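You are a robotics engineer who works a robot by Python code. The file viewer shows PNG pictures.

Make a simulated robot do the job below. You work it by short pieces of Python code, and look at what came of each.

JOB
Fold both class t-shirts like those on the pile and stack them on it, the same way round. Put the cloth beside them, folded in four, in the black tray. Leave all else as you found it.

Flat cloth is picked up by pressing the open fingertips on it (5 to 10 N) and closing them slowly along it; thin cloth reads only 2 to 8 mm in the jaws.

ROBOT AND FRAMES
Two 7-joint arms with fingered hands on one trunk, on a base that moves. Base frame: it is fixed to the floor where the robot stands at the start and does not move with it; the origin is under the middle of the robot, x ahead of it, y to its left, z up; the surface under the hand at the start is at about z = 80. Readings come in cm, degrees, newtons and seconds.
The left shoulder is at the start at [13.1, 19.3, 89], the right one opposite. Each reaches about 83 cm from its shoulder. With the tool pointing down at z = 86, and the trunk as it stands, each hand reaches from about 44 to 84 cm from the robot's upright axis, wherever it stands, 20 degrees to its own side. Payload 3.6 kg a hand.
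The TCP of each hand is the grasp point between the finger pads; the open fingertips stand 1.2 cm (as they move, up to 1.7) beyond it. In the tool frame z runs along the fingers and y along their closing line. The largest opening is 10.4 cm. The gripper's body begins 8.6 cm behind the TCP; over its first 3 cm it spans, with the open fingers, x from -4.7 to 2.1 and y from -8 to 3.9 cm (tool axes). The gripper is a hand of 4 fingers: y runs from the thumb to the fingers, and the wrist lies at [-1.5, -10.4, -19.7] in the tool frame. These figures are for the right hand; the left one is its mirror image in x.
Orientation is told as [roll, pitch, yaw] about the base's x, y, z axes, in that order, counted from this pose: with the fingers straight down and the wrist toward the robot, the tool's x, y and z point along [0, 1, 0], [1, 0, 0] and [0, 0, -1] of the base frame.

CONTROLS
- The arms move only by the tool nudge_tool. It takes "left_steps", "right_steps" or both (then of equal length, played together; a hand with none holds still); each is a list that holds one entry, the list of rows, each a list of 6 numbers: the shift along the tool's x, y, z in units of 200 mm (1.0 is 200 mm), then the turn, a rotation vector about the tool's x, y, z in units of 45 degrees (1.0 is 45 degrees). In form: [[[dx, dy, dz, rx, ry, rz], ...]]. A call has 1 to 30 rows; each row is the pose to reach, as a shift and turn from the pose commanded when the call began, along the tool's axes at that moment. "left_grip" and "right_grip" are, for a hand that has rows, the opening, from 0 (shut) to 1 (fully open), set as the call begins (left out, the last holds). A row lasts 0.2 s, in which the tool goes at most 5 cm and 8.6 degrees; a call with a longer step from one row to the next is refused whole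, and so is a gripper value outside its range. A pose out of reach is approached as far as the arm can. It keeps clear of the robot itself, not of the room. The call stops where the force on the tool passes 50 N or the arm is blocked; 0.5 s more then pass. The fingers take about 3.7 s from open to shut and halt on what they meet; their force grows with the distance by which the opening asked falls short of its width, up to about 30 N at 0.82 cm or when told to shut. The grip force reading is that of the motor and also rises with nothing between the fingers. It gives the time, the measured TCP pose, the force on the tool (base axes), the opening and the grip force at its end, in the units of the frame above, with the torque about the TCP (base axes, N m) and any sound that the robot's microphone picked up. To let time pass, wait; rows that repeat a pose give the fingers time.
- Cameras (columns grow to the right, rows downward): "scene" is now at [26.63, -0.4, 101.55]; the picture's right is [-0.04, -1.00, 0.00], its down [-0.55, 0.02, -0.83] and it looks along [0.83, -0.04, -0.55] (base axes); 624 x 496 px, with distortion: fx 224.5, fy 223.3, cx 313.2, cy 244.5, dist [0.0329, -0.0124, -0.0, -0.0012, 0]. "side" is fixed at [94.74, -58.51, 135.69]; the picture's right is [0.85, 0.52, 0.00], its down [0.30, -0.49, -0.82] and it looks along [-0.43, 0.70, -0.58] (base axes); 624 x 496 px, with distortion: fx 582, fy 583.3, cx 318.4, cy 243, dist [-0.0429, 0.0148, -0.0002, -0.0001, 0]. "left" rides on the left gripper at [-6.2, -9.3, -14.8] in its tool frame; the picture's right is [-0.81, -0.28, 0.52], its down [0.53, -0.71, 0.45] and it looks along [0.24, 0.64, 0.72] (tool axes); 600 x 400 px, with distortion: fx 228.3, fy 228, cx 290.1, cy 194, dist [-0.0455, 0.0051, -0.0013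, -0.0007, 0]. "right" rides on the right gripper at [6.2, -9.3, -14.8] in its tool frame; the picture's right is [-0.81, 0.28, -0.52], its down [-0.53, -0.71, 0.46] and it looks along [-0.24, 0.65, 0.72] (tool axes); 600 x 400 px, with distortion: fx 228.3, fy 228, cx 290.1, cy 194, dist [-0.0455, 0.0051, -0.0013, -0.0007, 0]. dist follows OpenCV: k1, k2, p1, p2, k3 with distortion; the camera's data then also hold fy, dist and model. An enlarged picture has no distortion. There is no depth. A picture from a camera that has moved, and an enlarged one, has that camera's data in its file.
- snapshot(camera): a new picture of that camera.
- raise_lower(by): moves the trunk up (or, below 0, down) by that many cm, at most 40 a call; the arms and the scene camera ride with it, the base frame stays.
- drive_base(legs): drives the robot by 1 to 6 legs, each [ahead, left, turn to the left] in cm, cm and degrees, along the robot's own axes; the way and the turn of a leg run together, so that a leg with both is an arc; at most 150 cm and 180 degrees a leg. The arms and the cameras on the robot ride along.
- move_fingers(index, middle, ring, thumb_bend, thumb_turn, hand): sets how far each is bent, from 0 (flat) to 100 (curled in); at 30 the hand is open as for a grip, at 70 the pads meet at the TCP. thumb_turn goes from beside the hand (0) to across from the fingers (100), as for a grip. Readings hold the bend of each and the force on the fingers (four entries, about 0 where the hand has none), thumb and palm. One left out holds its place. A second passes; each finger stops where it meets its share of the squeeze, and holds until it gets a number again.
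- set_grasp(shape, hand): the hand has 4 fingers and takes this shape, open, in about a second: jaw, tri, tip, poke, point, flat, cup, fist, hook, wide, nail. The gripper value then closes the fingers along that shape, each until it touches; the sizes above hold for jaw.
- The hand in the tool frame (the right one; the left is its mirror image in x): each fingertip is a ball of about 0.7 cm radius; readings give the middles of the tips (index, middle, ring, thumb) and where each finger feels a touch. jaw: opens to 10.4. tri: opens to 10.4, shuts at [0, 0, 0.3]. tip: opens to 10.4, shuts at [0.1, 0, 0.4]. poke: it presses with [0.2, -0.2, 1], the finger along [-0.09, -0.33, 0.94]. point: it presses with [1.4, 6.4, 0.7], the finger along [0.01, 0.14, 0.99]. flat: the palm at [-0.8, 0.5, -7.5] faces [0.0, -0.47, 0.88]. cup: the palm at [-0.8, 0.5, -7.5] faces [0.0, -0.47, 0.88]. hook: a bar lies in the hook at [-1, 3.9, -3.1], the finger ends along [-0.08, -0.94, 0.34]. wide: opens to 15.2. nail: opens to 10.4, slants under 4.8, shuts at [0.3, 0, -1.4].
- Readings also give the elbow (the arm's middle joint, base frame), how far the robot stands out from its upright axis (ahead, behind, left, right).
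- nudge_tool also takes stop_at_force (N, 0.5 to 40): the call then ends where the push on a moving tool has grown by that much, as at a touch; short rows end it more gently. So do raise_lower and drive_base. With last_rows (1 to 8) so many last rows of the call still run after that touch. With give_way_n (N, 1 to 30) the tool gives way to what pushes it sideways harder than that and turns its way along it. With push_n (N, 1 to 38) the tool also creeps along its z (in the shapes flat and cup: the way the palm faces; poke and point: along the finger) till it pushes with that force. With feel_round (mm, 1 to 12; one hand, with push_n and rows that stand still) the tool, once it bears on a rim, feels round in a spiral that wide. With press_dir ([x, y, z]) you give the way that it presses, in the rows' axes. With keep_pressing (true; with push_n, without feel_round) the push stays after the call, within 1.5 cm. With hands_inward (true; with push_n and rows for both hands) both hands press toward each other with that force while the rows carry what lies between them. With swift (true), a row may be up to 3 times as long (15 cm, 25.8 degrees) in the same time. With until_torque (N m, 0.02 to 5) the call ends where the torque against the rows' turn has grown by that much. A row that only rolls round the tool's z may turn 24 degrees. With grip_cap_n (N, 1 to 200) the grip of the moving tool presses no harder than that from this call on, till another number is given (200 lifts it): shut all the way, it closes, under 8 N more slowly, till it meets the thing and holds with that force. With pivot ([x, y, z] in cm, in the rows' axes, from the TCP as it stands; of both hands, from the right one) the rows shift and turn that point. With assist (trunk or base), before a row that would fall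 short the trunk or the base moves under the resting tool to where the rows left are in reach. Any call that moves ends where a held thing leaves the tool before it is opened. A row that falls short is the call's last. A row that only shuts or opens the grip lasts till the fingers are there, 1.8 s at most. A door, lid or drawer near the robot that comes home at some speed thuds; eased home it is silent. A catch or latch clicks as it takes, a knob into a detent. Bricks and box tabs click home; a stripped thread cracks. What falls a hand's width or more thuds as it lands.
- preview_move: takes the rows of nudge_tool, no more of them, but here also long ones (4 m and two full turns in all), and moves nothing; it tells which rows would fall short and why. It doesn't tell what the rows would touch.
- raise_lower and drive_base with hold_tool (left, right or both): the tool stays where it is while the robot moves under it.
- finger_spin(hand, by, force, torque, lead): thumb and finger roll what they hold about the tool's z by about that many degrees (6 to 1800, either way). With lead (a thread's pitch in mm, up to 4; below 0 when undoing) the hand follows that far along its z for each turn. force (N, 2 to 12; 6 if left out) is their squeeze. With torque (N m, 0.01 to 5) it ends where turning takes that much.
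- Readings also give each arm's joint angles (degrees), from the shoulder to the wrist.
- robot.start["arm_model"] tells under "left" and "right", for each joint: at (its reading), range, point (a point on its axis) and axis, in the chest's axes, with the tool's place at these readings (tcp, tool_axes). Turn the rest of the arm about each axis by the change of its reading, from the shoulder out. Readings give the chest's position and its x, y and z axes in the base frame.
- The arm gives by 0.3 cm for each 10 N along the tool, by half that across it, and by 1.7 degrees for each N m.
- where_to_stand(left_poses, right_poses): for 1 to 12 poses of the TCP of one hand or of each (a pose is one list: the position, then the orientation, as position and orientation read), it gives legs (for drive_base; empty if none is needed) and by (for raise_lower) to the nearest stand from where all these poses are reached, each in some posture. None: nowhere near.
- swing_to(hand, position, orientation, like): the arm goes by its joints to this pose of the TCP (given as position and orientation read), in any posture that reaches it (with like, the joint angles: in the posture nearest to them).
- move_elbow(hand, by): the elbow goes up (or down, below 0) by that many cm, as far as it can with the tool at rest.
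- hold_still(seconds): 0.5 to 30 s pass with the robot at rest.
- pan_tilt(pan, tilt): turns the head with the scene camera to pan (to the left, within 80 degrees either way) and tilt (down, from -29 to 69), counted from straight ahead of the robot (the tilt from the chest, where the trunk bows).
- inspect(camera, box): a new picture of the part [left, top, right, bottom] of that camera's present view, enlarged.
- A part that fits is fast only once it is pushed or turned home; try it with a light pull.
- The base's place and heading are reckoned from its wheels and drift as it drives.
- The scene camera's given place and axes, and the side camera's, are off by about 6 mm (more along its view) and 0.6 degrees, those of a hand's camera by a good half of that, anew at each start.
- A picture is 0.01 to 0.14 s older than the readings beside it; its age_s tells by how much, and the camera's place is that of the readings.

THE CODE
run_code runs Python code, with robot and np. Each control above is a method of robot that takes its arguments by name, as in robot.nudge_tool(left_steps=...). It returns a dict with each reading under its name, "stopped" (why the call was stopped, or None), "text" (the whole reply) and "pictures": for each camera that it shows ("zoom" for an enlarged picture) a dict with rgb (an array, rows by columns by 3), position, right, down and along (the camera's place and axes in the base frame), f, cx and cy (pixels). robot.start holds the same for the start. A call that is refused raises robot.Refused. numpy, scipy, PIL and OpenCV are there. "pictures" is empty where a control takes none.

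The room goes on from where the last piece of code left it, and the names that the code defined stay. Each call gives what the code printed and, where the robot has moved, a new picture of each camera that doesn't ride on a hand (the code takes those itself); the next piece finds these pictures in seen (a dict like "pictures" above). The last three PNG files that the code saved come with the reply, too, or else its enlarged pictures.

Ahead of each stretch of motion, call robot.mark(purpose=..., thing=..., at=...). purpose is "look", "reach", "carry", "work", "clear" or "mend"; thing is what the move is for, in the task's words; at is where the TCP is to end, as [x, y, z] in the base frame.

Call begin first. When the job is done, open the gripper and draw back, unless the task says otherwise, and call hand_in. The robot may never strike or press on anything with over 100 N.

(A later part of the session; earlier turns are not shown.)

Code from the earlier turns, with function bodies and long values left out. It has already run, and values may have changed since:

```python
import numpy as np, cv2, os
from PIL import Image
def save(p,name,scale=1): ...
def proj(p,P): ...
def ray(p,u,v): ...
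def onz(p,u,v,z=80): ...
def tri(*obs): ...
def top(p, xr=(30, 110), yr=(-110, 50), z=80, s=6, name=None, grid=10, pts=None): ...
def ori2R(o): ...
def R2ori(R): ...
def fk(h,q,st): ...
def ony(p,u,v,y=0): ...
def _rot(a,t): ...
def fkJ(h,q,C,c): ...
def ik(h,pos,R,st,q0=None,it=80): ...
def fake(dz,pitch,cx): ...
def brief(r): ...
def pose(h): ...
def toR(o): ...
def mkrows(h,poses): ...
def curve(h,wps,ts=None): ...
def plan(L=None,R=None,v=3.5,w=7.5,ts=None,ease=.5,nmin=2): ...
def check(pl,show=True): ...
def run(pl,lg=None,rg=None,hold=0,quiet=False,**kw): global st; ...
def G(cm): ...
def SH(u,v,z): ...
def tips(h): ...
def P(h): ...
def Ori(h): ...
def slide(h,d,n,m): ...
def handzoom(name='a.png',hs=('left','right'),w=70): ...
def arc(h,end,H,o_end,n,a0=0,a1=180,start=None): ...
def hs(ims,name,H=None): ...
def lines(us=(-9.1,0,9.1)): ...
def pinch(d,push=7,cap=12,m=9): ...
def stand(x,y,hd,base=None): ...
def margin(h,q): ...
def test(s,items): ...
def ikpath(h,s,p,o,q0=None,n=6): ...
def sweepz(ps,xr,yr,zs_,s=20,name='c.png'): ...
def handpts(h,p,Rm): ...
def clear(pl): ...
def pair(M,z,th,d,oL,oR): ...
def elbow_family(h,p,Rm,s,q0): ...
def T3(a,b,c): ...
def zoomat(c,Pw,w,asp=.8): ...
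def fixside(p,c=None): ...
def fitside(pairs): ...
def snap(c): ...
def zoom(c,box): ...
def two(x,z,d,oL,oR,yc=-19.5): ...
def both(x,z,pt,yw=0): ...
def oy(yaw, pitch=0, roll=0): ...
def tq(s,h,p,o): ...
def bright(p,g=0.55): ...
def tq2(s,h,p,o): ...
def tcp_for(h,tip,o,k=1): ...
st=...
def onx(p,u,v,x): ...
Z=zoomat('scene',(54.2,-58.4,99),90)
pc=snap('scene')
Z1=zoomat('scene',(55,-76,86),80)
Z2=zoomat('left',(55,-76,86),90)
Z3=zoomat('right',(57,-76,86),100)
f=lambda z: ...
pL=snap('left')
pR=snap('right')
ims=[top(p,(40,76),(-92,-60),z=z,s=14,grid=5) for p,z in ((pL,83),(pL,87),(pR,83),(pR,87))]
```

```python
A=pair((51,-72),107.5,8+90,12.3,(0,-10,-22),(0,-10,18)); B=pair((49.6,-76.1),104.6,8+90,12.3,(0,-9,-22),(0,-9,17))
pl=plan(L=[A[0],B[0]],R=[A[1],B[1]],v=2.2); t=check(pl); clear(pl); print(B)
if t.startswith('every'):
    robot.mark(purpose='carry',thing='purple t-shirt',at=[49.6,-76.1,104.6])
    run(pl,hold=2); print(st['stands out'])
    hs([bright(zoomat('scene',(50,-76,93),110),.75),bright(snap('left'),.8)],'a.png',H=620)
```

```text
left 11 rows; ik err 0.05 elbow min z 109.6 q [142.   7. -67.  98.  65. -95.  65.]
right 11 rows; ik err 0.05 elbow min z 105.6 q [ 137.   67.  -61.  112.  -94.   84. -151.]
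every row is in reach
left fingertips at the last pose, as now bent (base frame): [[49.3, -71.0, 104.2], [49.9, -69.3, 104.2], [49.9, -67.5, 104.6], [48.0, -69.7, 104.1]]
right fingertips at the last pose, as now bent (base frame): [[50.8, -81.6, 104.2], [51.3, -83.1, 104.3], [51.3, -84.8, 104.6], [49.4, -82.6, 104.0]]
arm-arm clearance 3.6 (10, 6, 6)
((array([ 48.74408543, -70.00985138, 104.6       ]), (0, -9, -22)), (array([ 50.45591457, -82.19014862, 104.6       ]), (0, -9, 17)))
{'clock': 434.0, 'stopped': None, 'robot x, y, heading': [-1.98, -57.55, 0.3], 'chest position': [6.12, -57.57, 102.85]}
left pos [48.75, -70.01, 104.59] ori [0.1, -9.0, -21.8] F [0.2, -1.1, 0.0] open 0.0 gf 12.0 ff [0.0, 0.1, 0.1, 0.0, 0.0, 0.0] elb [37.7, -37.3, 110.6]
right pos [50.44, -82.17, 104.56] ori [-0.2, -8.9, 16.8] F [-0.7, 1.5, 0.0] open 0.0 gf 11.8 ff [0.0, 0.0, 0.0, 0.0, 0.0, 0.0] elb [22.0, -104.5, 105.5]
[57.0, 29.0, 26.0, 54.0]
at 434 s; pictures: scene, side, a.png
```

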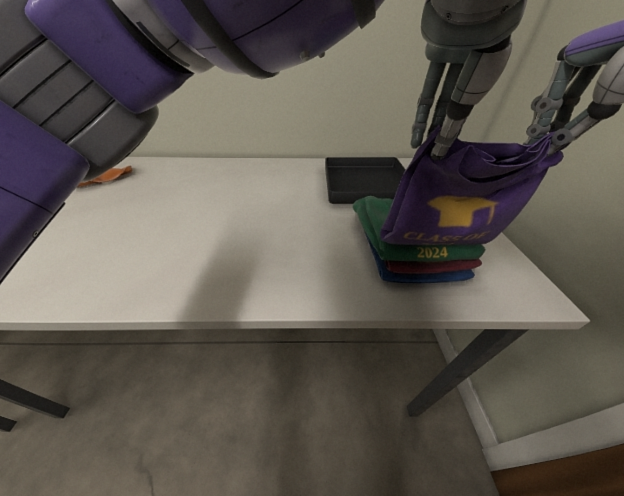

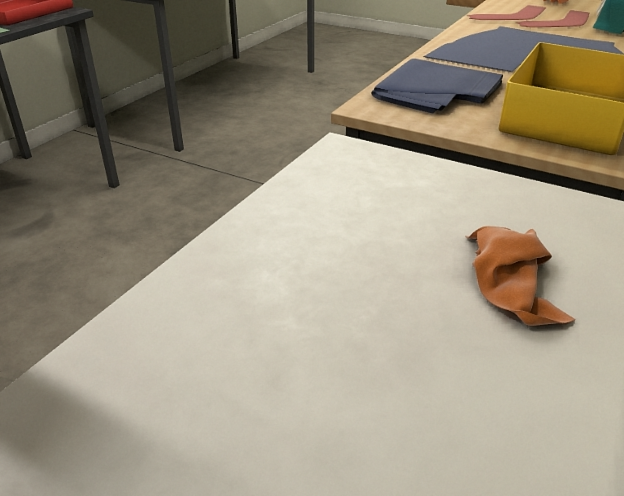

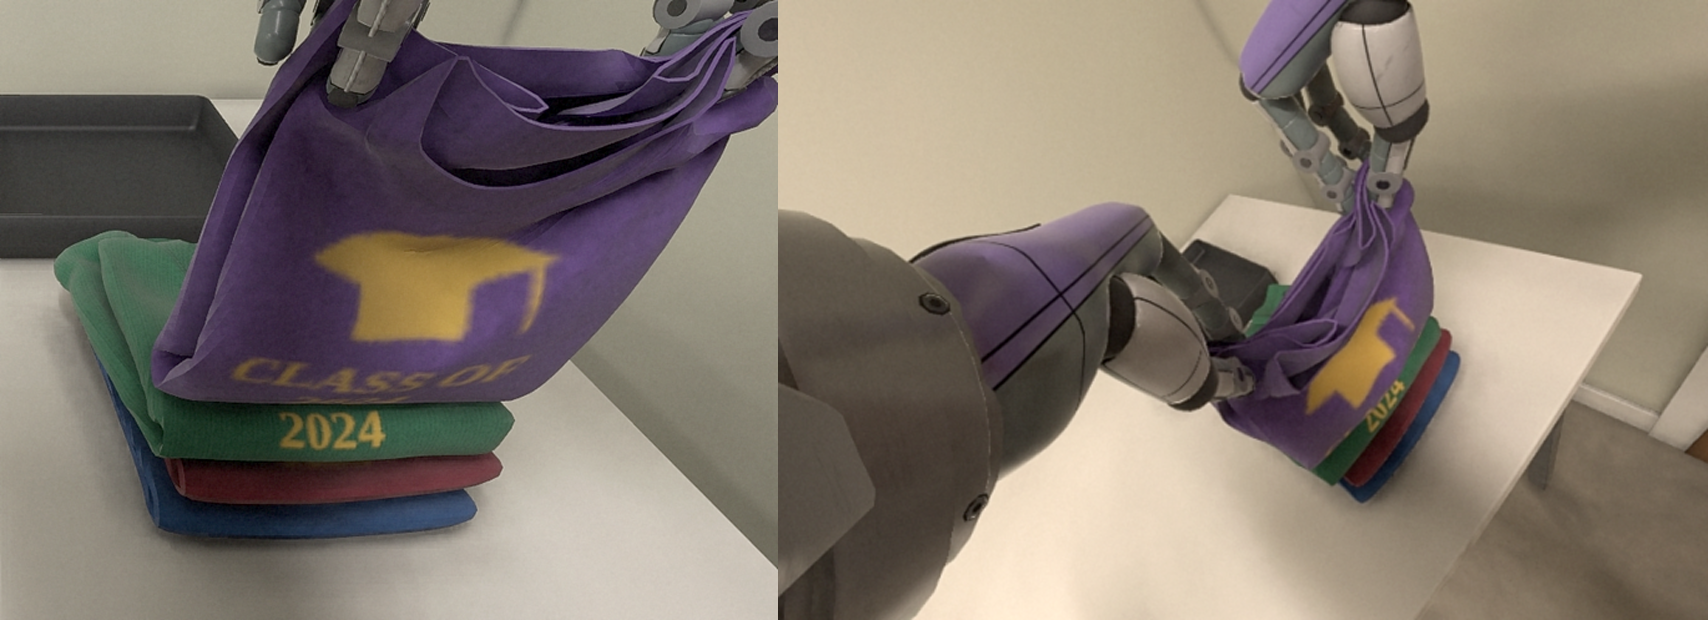

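```python
Z1=zoomat('scene',(50,-76,89),80); Z2=zoomat('left',(50,-75,89),80); Z3=zoomat('right',(50,-77,89),100)
Image.fromarray(np.hstack([f(z) for z in (Z1,Z2,Z3)])).save('a.png')
```

```text
at 434 s; pictures: a.png
```

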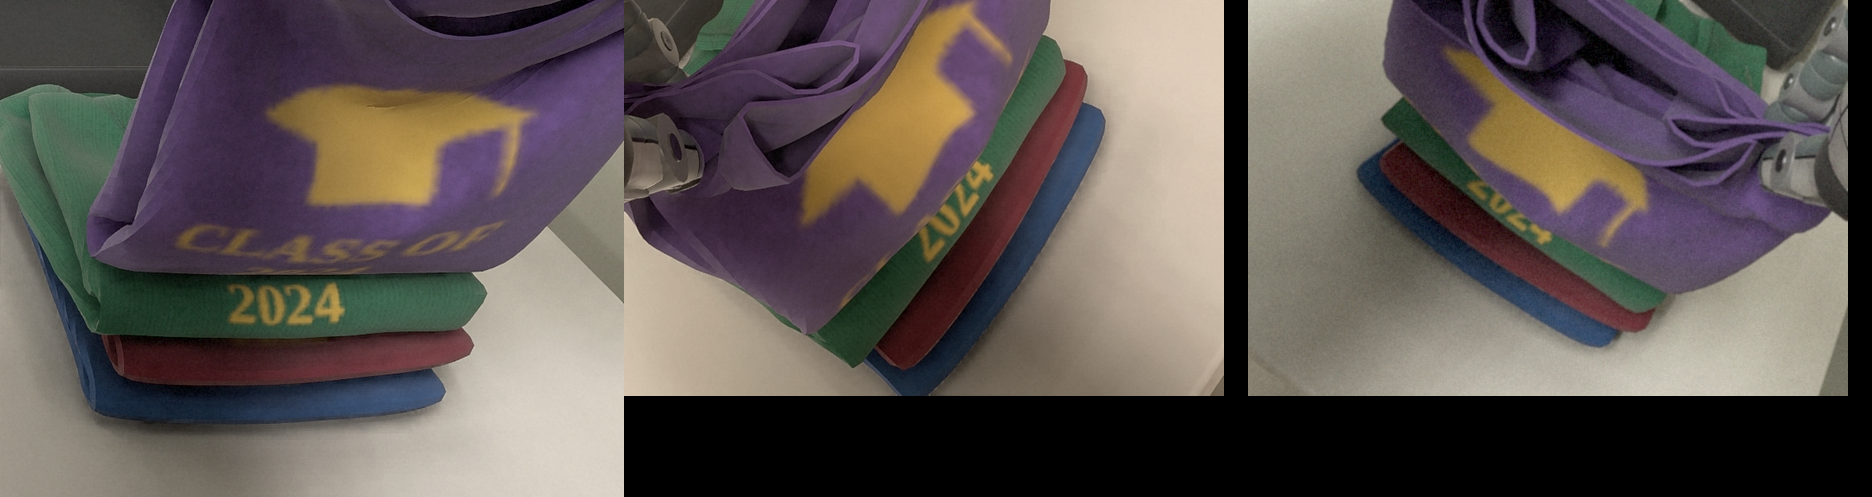

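```python
print('purple near-left corner',tri((Z1,132,236),(Z2,806-624,333),(Z3,1387-1248,72)))
print('cap base left',tri((Z1,308,204),(Z2,895-624,217),(Z3,1468-1248,148)))
print('cap base right',tri((Z1,432,204),(Z2,975-624,112),(Z3,1563-1248,213)))
print('C',tri((Z1,180,244),(Z2,843-624,303)))
print('right corner',tri((Z1,530,255),(Z3,1682-1248,293)))
for x in (49,50,51): print(x,onx(Z1,102,263,x-1),onx(Z1,300,274,x),onx(Z1,490,270,x+1))
```

```text
purple near-left corner (array([ 48.35, -67.61,  90.57]), [0.08, 0.4, 0.41])
cap base left (array([ 47.37, -73.31,  93.28]), [0.03, 0.44, 0.45])
cap base right (array([ 47.95, -78.14,  93.16]), [0.06, 0.31, 0.27])
C (array([ 48.62, -69.56,  90.12]), [0.1, 0.1])
right corner (array([ 50.57, -85.3 ,  88.74]), [0.05, 0.05])
49 [ 48.  -66.5  89.3] [ 49.  -75.2  88.4] [ 50.  -83.6  88.2]
50 [ 49.  -66.9  88.5] [ 50.  -75.9  87.5] [ 51.  -84.5  87.4]
51 [ 50.  -67.2  87.6] [ 51.  -76.5  86.6] [ 52.  -85.4  86.6]
at 434 s; pictures: none, as the robot has not moved
```

```python
def mid(x,z,pt,yl=-22,yr=16): return pair((x,-76.15+(x-49.6)*0.14),z,98,12.3,(0,pt,yl),(0,pt,yr))
W=[mid(49.0,103.3,-8),mid(53.5,101.3,-4),mid(59,97,0)]
pl=plan(L=[w[0] for w in W],R=[w[1] for w in W],v=1.5); t=check(pl); clear(pl)
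if t.startswith('every'):
    robot.mark(purpose='carry',thing='purple t-shirt',at=[65,-74,90])
    run(pl)
    hs([bright(zoomat('scene',(53,-76,90),95),.75),bright(snap('left'),.8)],'a.png',H=620)
    pL=snap('left'); pR=snap('right')
    ims=[top(p,(40,76),(-92,-60),z=z,s=14,grid=5) for p,z in ((pL,87),(pR,87),(snap('scene'),87))]
    Image.fromarray(bright(np.hstack(ims),.75)).save('b.png')
```

```text
left 14 rows; ik err 0.04 elbow min z 106.5 q [134.   5. -71.  77.  64. -86.  47.]
right 14 rows; ik err 0.05 elbow min z 104.1 q [ 131.   52.  -67.   92. -101.   82. -158.]
every row is in reach
left fingertips at the last pose, as now bent (base frame): [[58.6, -69.8, 96.5], [59.3, -68.1, 96.5], [59.3, -66.3, 97.0], [57.3, -68.5, 96.6]]
right fingertips at the last pose, as now bent (base frame): [[60.1, -80.3, 96.6], [60.7, -81.8, 96.6], [60.7, -83.5, 97.0], [58.8, -81.3, 96.6]]
arm-arm clearance 2.0 (13, 6, 6)
{'clock': 437.6, 'stopped': None, 'robot x, y, heading': [-1.98, -57.56, 0.3], 'chest position': [6.07, -57.57, 103.04]}
left pos [58.15, -68.76, 97.01] ori [0.0, -0.2, -22.1] F [0.1, -0.9, -0.2] open 0.0 gf 12.3 ff [0.1, 0.0, 0.1, 0.1, 0.0, 0.1] elb [38.7, -38.4, 106.3]
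right pos [59.91, -80.82, 97.01] ori [0.4, -0.2, 16.2] F [-0.7, 1.3, -0.2] open 0.0 gf 11.9 ff [0.0, 0.0, 0.0, 0.1, 0.1, 0.0] elb [28.6, -100.0, 104.3]
at 438 s; pictures: scene, side, a.png, b.png
```

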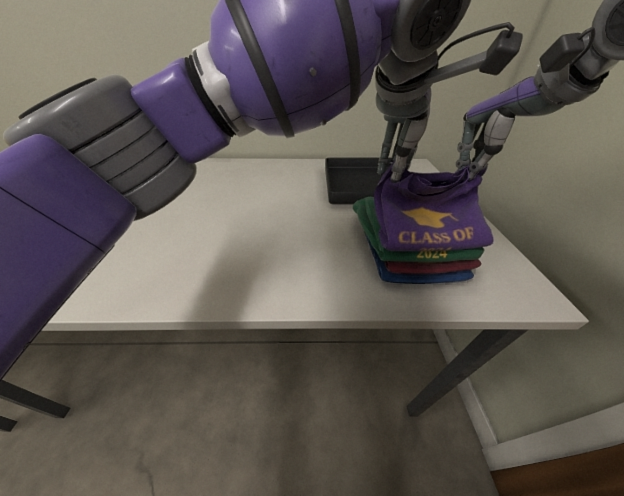

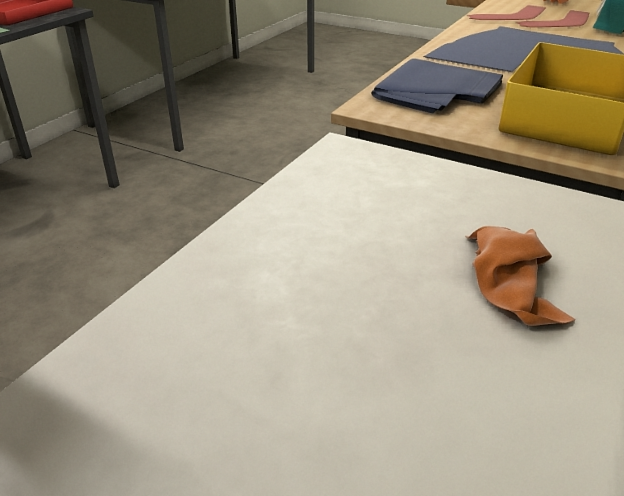

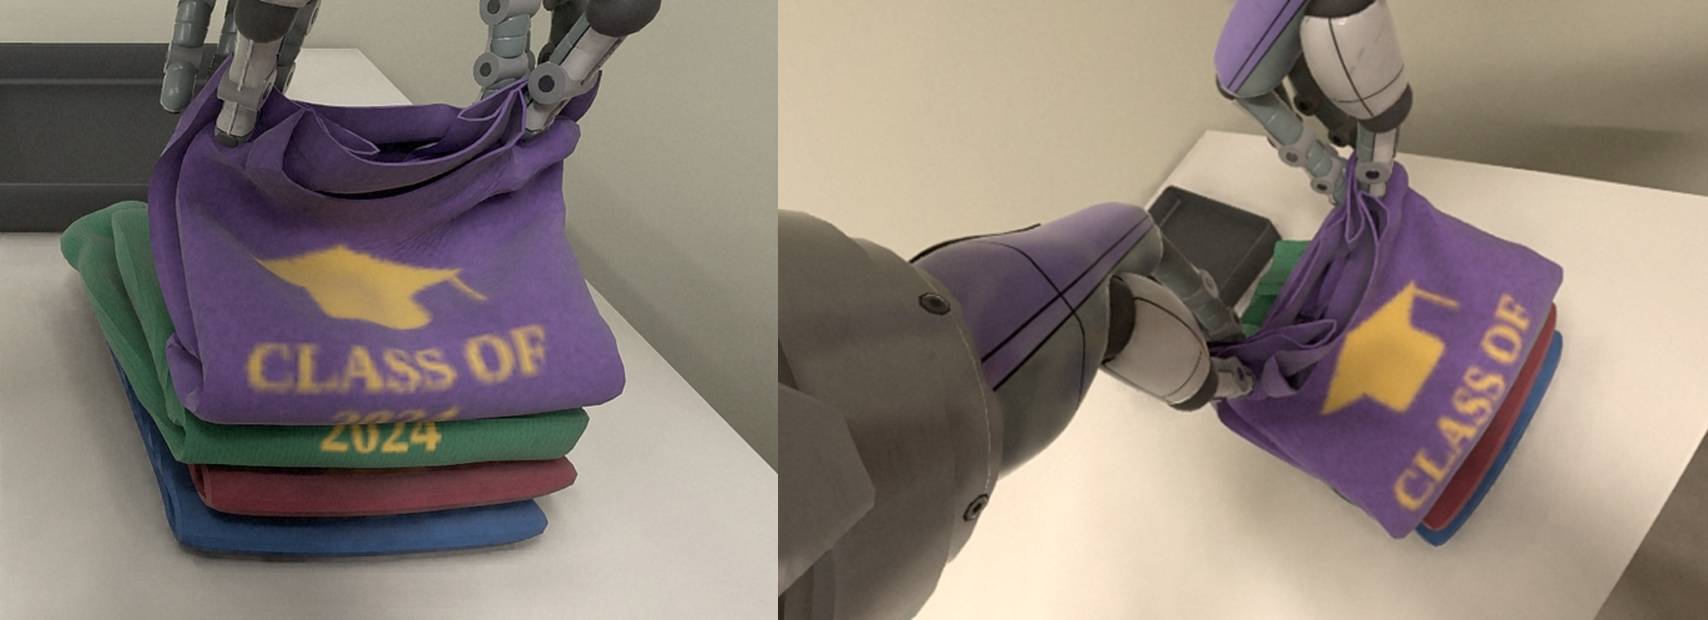

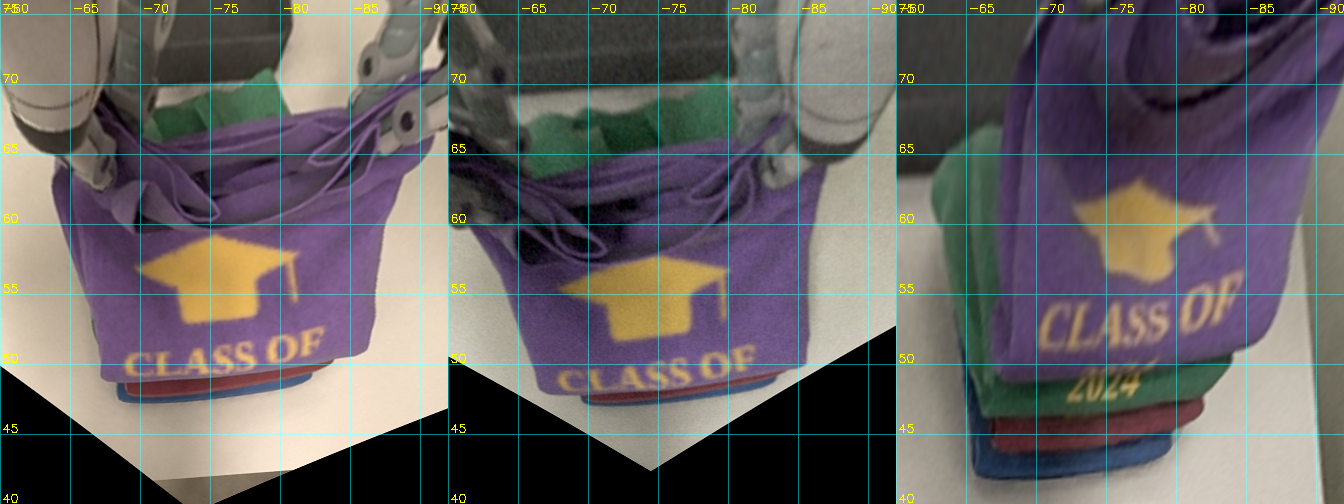

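```python
W=[mid(62.8,93.3,3,-23,16),mid(64.8,89.9,6,-24,16)]
pl=plan(L=[w[0] for w in W],R=[w[1] for w in W],v=1.3); t=check(pl); clear(pl)
if t.startswith('every'):
    run(pl)
    hs([bright(zoomat('scene',(57,-75,89),85),.75),bright(snap('left'),.8)],'a.png',H=620)
    pL=snap('left'); pR=snap('right')
    ims=[top(p,(40,76),(-92,-60),z=z,s=14,grid=5) for p,z in ((pL,88.5),(pR,88.5),(snap('scene'),88.5))]
    Image.fromarray(bright(np.hstack(ims),.75)).save('b.png')
```

```text
left 9 rows; ik err 0.03 elbow min z 103.6 q [129.  -1. -73.  55.  65. -78.  31.]
right 9 rows; ik err 0.03 elbow min z 102.6 q [ 127.   42.  -72.   73. -103.   77. -165.]
every row is in reach
left fingertips at the last pose, as now bent (base frame): [[64.3, -68.9, 89.3], [65.0, -67.3, 89.4], [65.1, -65.5, 89.8], [63.0, -67.6, 89.5]]
right fingertips at the last pose, as now bent (base frame): [[65.7, -79.6, 89.5], [66.4, -81.1, 89.5], [66.4, -82.9, 89.9], [64.5, -80.6, 89.7]]
arm-arm clearance 1.4 (8, 6, 6)
{'clock': 440.0, 'stopped': None, 'robot x, y, heading': [-1.98, -57.56, 0.3], 'chest position': [6.06, -57.58, 103.04]}
left pos [63.86, -68.04, 89.89] ori [0.1, 6.1, -24.3] F [0.2, -1.2, -0.2] open 0.0 gf 12.1 ff [0.0, 0.0, 0.0, 0.1, 0.0, 0.0] elb [38.8, -41.9, 103.4]
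right pos [65.59, -80.13, 89.91] ori [-0.1, 6.1, 16.0] F [-0.6, 1.6, 0.3] open 0.0 gf 12.1 ff [0.1, 0.1, 0.1, 0.0, 0.0, 0.0] elb [32.8, -95.5, 102.5]
at 440 s; pictures: scene, side, a.png, b.png
```

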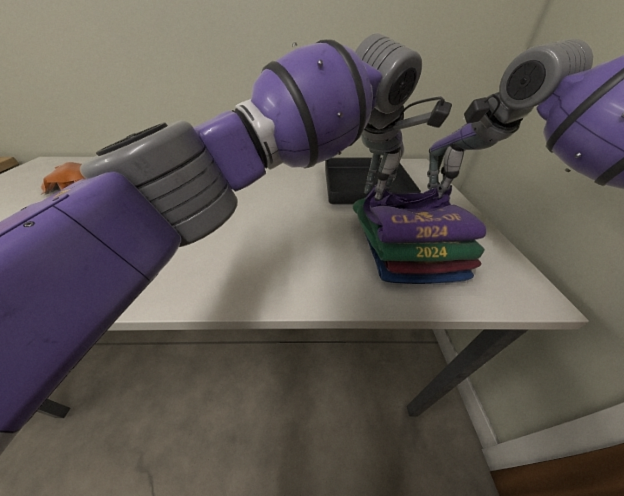

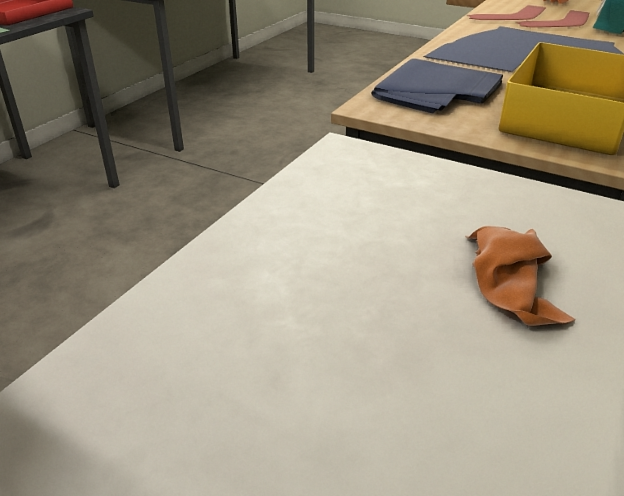

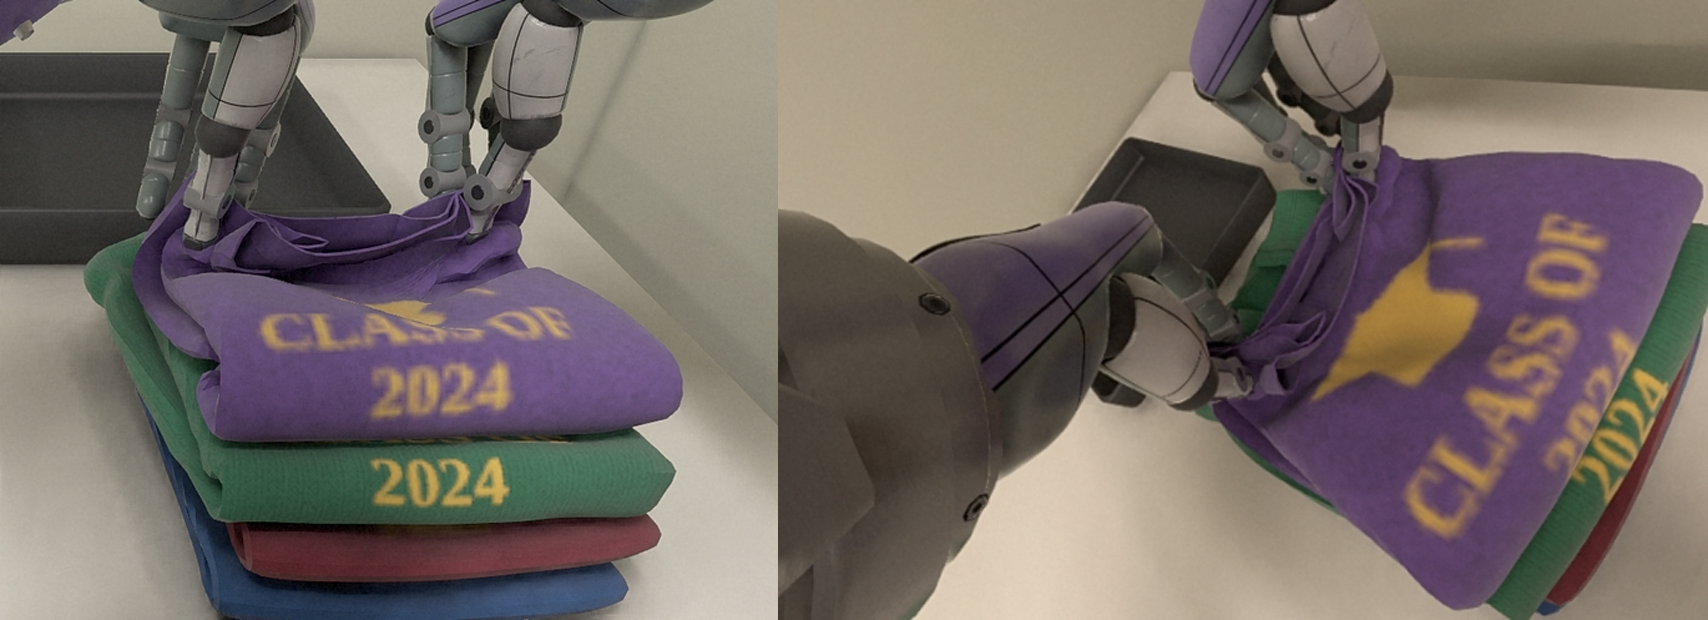

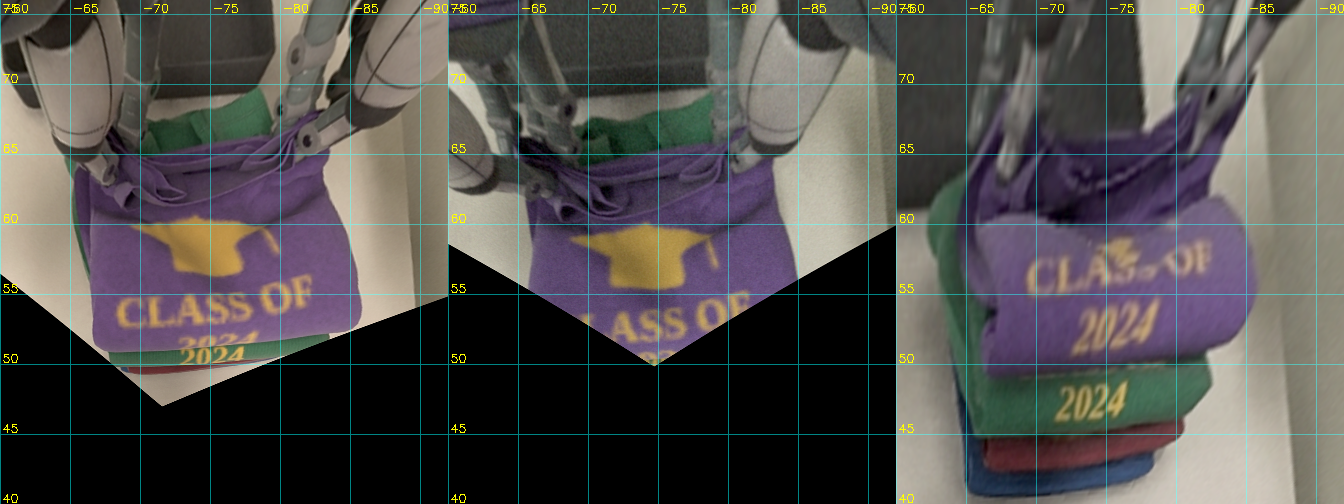

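```python
Z1=zoomat('scene',(55,-75,89),70); Z2=zoomat('left',(55,-75,89),150); Z3=zoomat('right',(57,-76,89),130)
Image.fromarray(np.hstack([f(z) for z in (Z1,Z2,Z3)])).save('a.png')
```

```text
at 440 s; pictures: a.png
```

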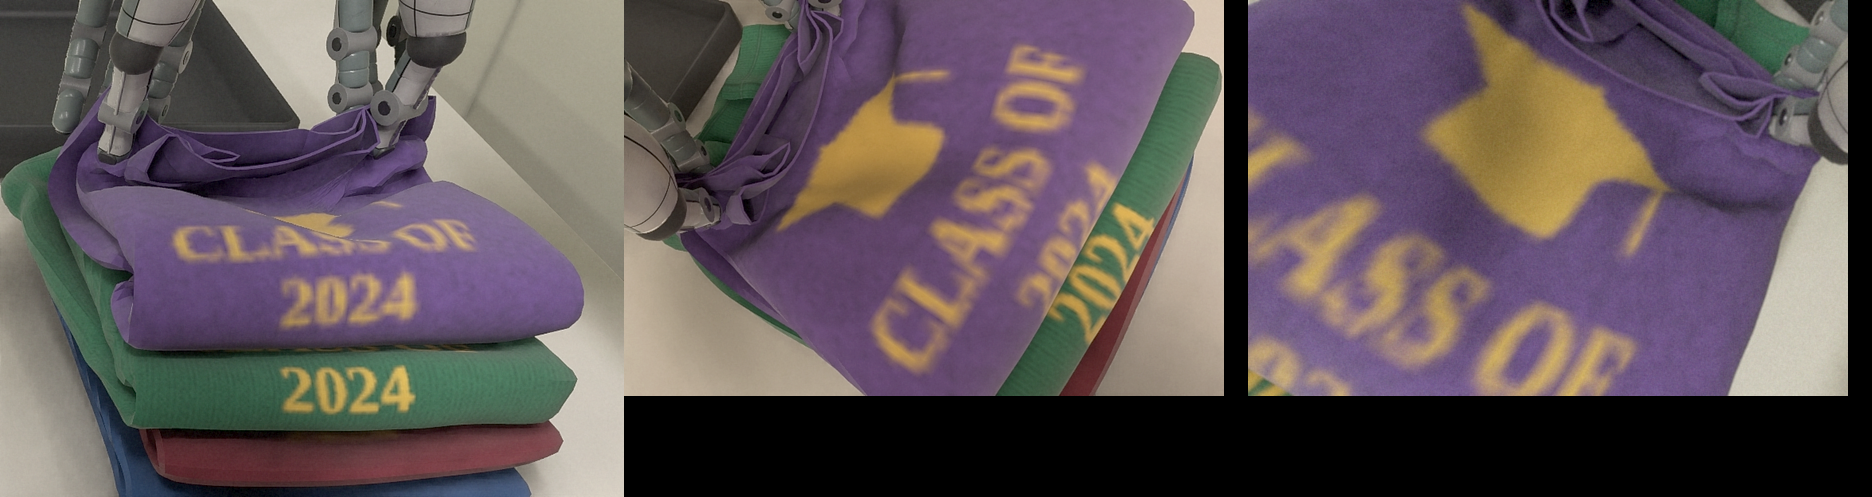

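```python
print('C',tri((Z1,186,243),(Z2,902-624,343)))
print('F',tri((Z1,460,234),(Z2,1052-624,62),(Z3,1608-1248,372)))
print('2',tri((Z1,296,305),(Z2,1038-624,295)))
print('4',tri((Z1,402,300),(Z2,1100-624,185)))
print('tassel',tri((Z1,398,205),(Z2,948-624,75),(Z3,1630-1248,252)))
print('cap base right',tri((Z1,350,232),(Z2,943-624,135),(Z3,1540-1248,236)))
print('green 2',tri((Z1,296,390),(Z2,1078-624,315)),'green 4',tri((Z1,400,388),(Z2,1135-624,222)))
```

```text
C (array([ 53.62, -69.14,  90.14]), [0.04, 0.04])
F (array([ 54.78, -80.45,  90.4 ]), [0.26, 0.16, 0.27])
2 (array([ 51.49, -73.24,  88.9 ]), [0.0, 0.0])
4 (array([ 51.9 , -77.45,  89.07]), [0.06, 0.06])
tassel (array([ 57.2 , -78.85,  90.14]), [0.17, 0.29, 0.32])
cap base right (array([ 56.03, -76.62,  89.51]), [0.13, 0.4, 0.35])
green 2 (array([ 49.87, -73.81,  85.85]), [0.06, 0.06]) green 4 (array([ 50.14, -77.92,  86.  ]), [0.07, 0.07])
at 440 s; pictures: none, as the robot has not moved
```

```python
robot.mark(purpose='clear',thing='purple t-shirt',at=[66.8,-74,90.3])
SL=slide('left',2.0,8,9); SR=slide('right',2.0,8,9)
pl={'left':[(p+[0,0,.3*min(1,(i+1)/8)],R_) for i,(p,R_) in enumerate(SL)],'right':[(p+[0,0,.3*min(1,(i+1)/8)],R_) for i,(p,R_) in enumerate(SR)]}
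t=check(pl); clear(pl)
if t.startswith('every'):
    run(pl,lg=G(5),rg=G(5))
    hs([bright(zoomat('scene',(59,-75,89),75),.75),bright(snap('left'),.8)],'a.png',H=620)
    hs([bright(zoom('left',[220,150,420,320]),.7),bright(zoom('right',[160,150,360,320]),.7)],'b.png',H=600)
```

```text
left 9 rows; ik err 0.01 elbow min z 103.5 q [130.  -7. -71.  43.  65. -76.  25.]
right 9 rows; ik err 0.0 elbow min z 102.5 q [ 127.   37.  -72.   66. -104.   77. -168.]
every row is in reach
left fingertips at the last pose, as now bent (base frame): [[66.1, -69.8, 89.6], [66.8, -68.1, 89.7], [66.9, -66.3, 90.1], [64.9, -68.4, 89.8]]
right fingertips at the last pose, as now bent (base frame): [[67.7, -79.1, 89.8], [68.3, -80.5, 89.8], [68.3, -82.3, 90.2], [66.5, -80.0, 89.9]]
arm-arm clearance 0.1 (7, 6, 6)
{'clock': 442.1, 'stopped': None, 'robot x, y, heading': [-1.98, -57.55, 0.3], 'chest position': [6.14, -57.58, 102.73]}
left pos [65.72, -68.8, 90.2] ori [0.1, 6.1, -24.3] F [0.0, 0.3, 0.0] open 4.84 gf 0.0 ff [0.0, 0.0, 0.0, 0.0, 0.0, 0.0] elb [38.2, -44.3, 106.1]
right pos [67.53, -79.67, 90.22] ori [-0.1, 6.1, 16.0] F [-0.3, 0.2, -0.5] open 4.84 gf 0.0 ff [0.0, 0.0, 0.1, 0.1, 0.0, 0.0] elb [34.2, -93.6, 102.7]
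at 443 s; pictures: scene, side, a.png, b.png
```

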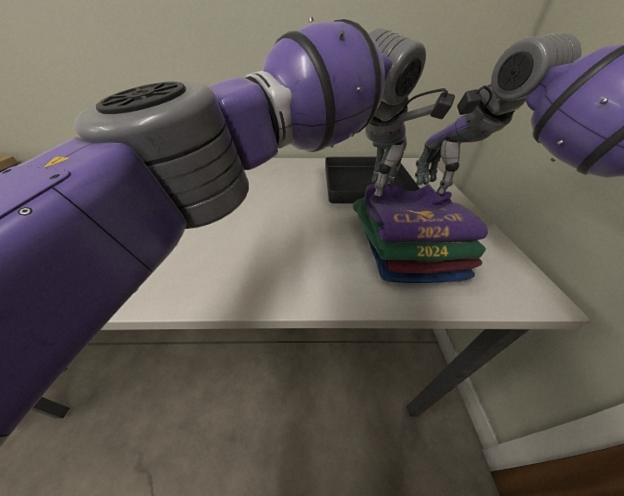

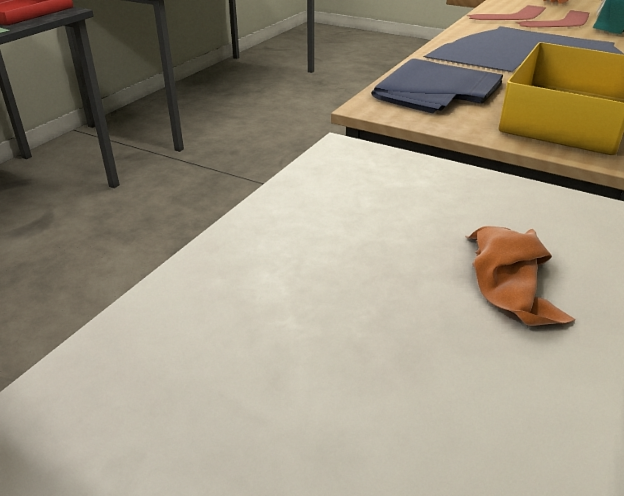

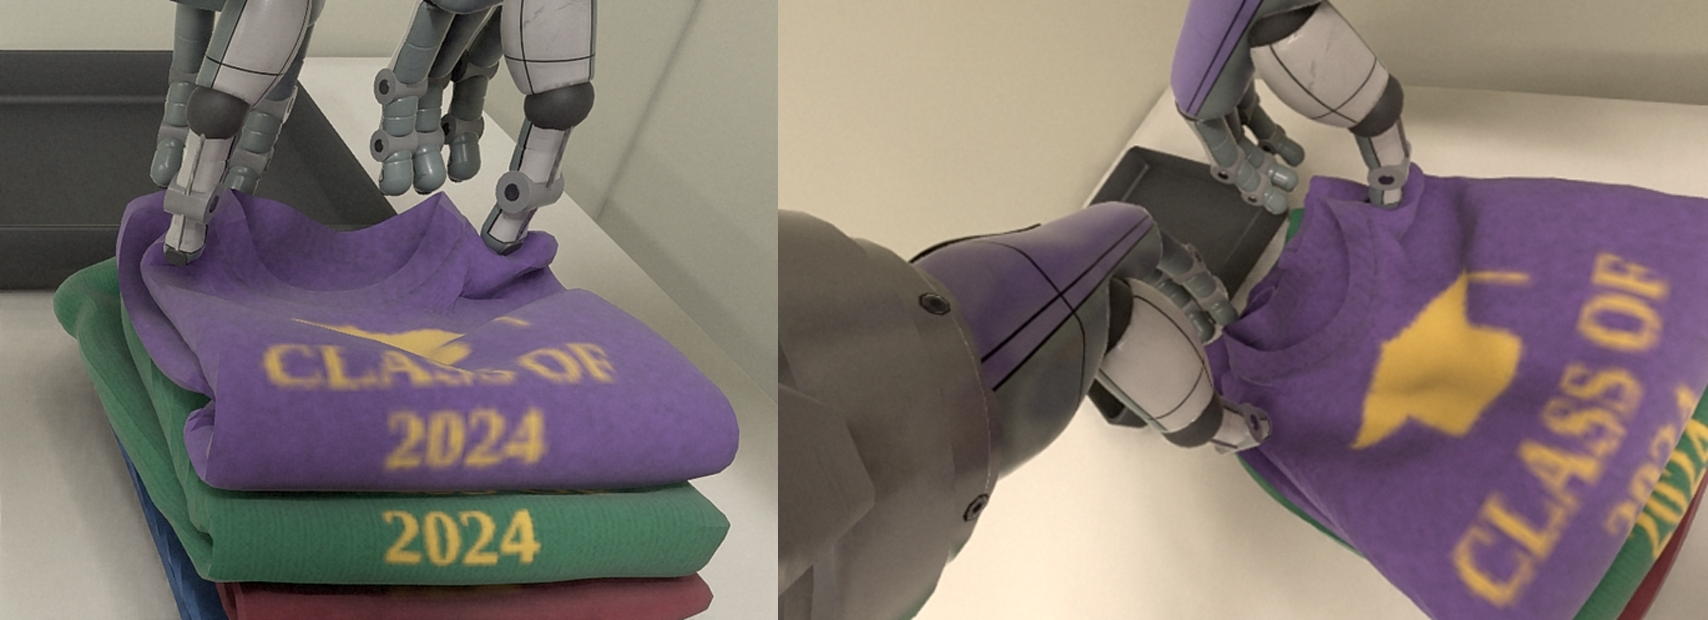

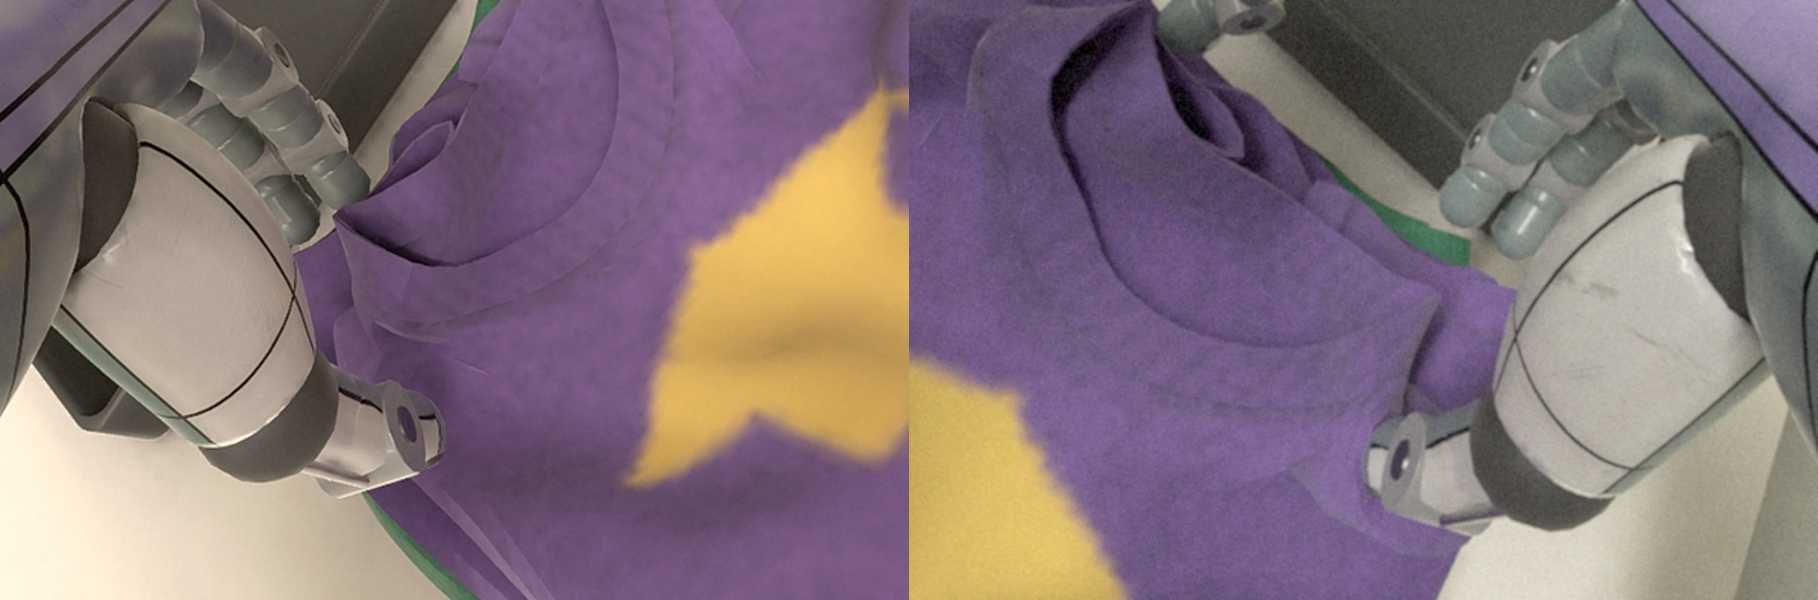

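```python
pl=plan(L=[((68.2,-68.0,90.5),(0,0,-22)),((69.2,-66.8,92.5),(0,-4,-20)),((66,-62,99),(0,-8,-16))],R=[((70.0,-80.0,90.5),(0,0,13)),((70.8,-80.5,92.5),(0,-4,11)),((67,-81,99),(0,-8,8))],v=1.5)
t=check(pl); clear(pl)
if t.startswith('every'):
    robot.mark(purpose='clear',thing='purple t-shirt',at=[66,-62,99])
    run(pl)
    hs([bright(zoomat('scene',(59,-75,87),75),.75),bright(snap('left'),.8)],'a.png',H=620)
    pL=snap('left'); pR=snap('right')
    ims=[top(p,(42,78),(-92,-58),z=z,s=16,grid=5) for p,z in ((pL,88.5),(pR,88.5),(snap('scene'),88.5))]
    Image.fromarray(bright(np.hstack(ims),.75)).save('b.png')
```

```text
left 12 rows; ik err 0.04 elbow min z 105.8 q [142.  13. -84.  72.  70. -71.  46.]
right 12 rows; ik err 0.03 elbow min z 102.3 q [ 133.   45.  -69.   80. -110.   75. -154.]
every row is in reach
left fingertips at the last pose, as now bent (base frame): [[68.9, -63.5, 99.0], [69.4, -61.8, 99.0], [69.9, -60.3, 99.4], [62.9, -61.1, 98.2]]
right fingertips at the last pose, as now bent (base frame): [[70.1, -79.9, 99.1], [70.4, -81.6, 99.1], [70.5, -83.2, 99.5], [63.8, -81.4, 98.3]]
arm-arm clearance 0.5 (0, 6, 6)
{'clock': 445.4, 'stopped': None, 'robot x, y, heading': [-1.98, -57.56, 0.3], 'chest position': [6.07, -57.59, 103.02]}
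left pos [66.02, -61.99, 98.9] ori [-0.2, -7.8, -16.0] F [0.0, 0.1, 0.0] open 4.84 gf 0.2 ff [0.0, 0.0, 0.1, 0.0, 0.1, 0.0] elb [37.7, -34.1, 109.7]
right pos [66.99, -81.01, 98.99] ori [-0.2, -7.9, 8.0] F [-0.1, 0.1, -0.1] open 4.84 gf 0.1 ff [0.0, 0.1, 0.0, 0.0, 0.0, 0.0] elb [31.3, -97.1, 104.9]
at 445 s; pictures: scene, side, a.png, b.png
```

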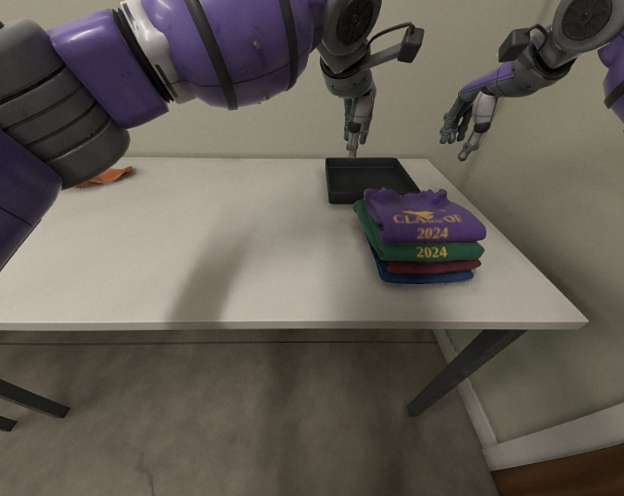

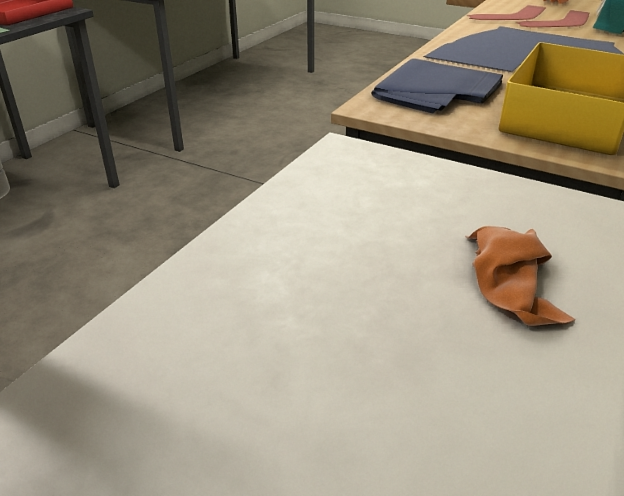

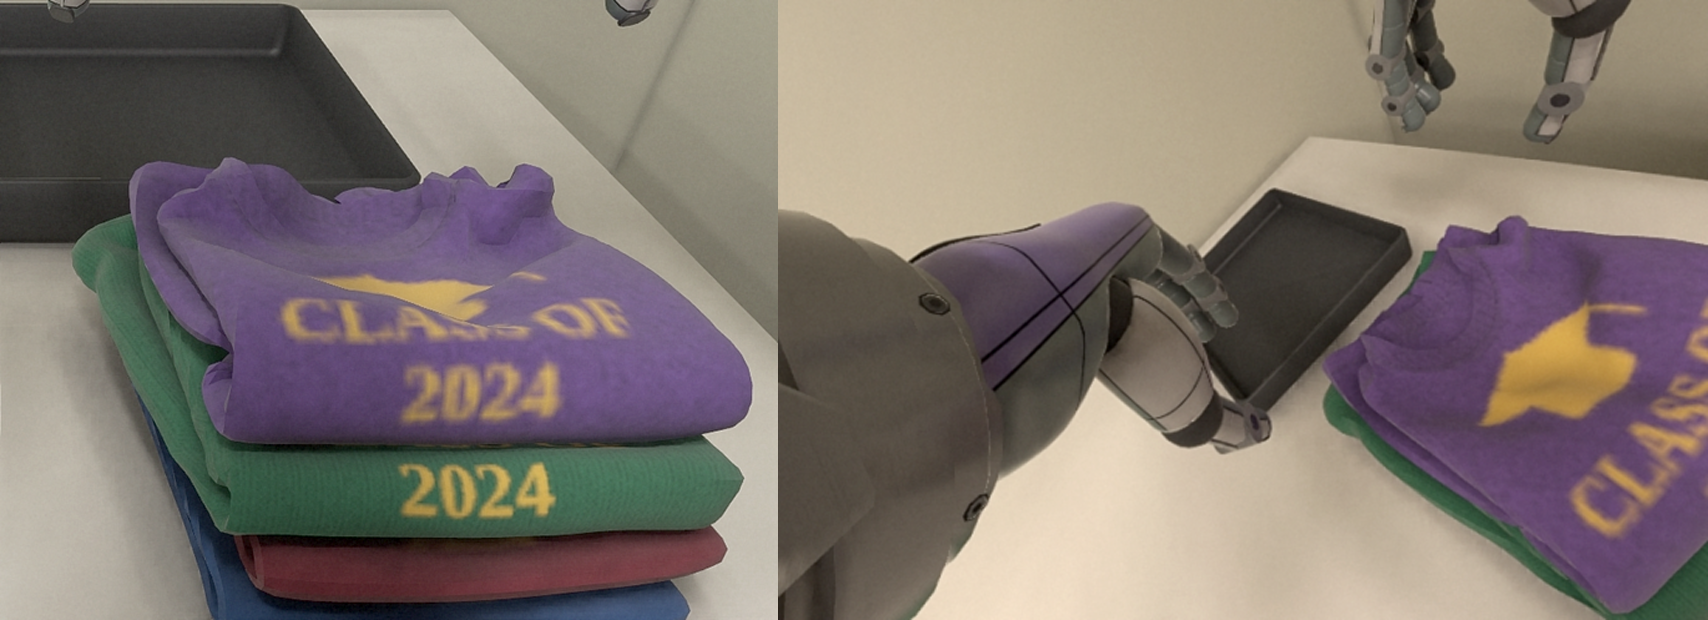

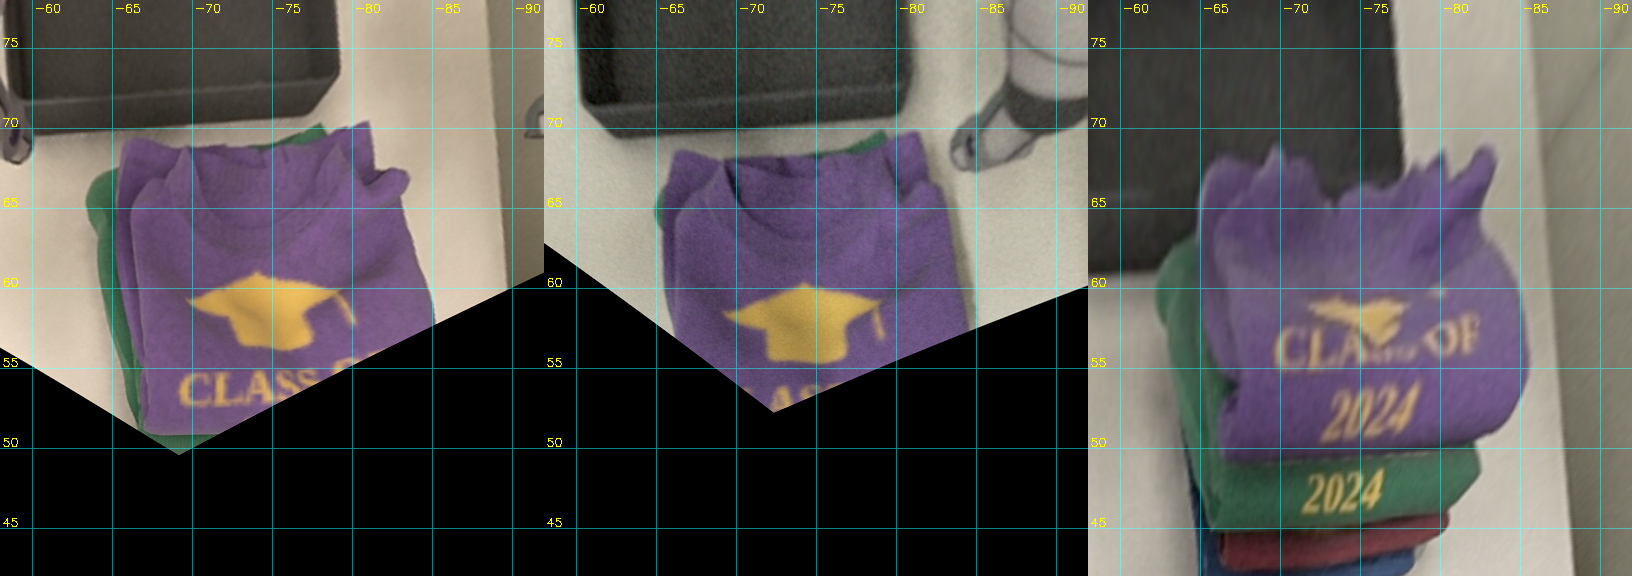

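```python
Z1=zoomat('left',(58,-67,88),110); Z2=zoomat('scene',(57,-67,88),36); Z3=zoomat('right',(64,-79,89),110)
hs([bright(Z1,.6),bright(Z2,.6)],'a.png',H=640); hs([bright(Z3,.6),bright(zoomat('scene',(62,-80,89),36),.6)],'b.png',H=640)
```

```text
at 445 s; pictures: a.png, b.png
```

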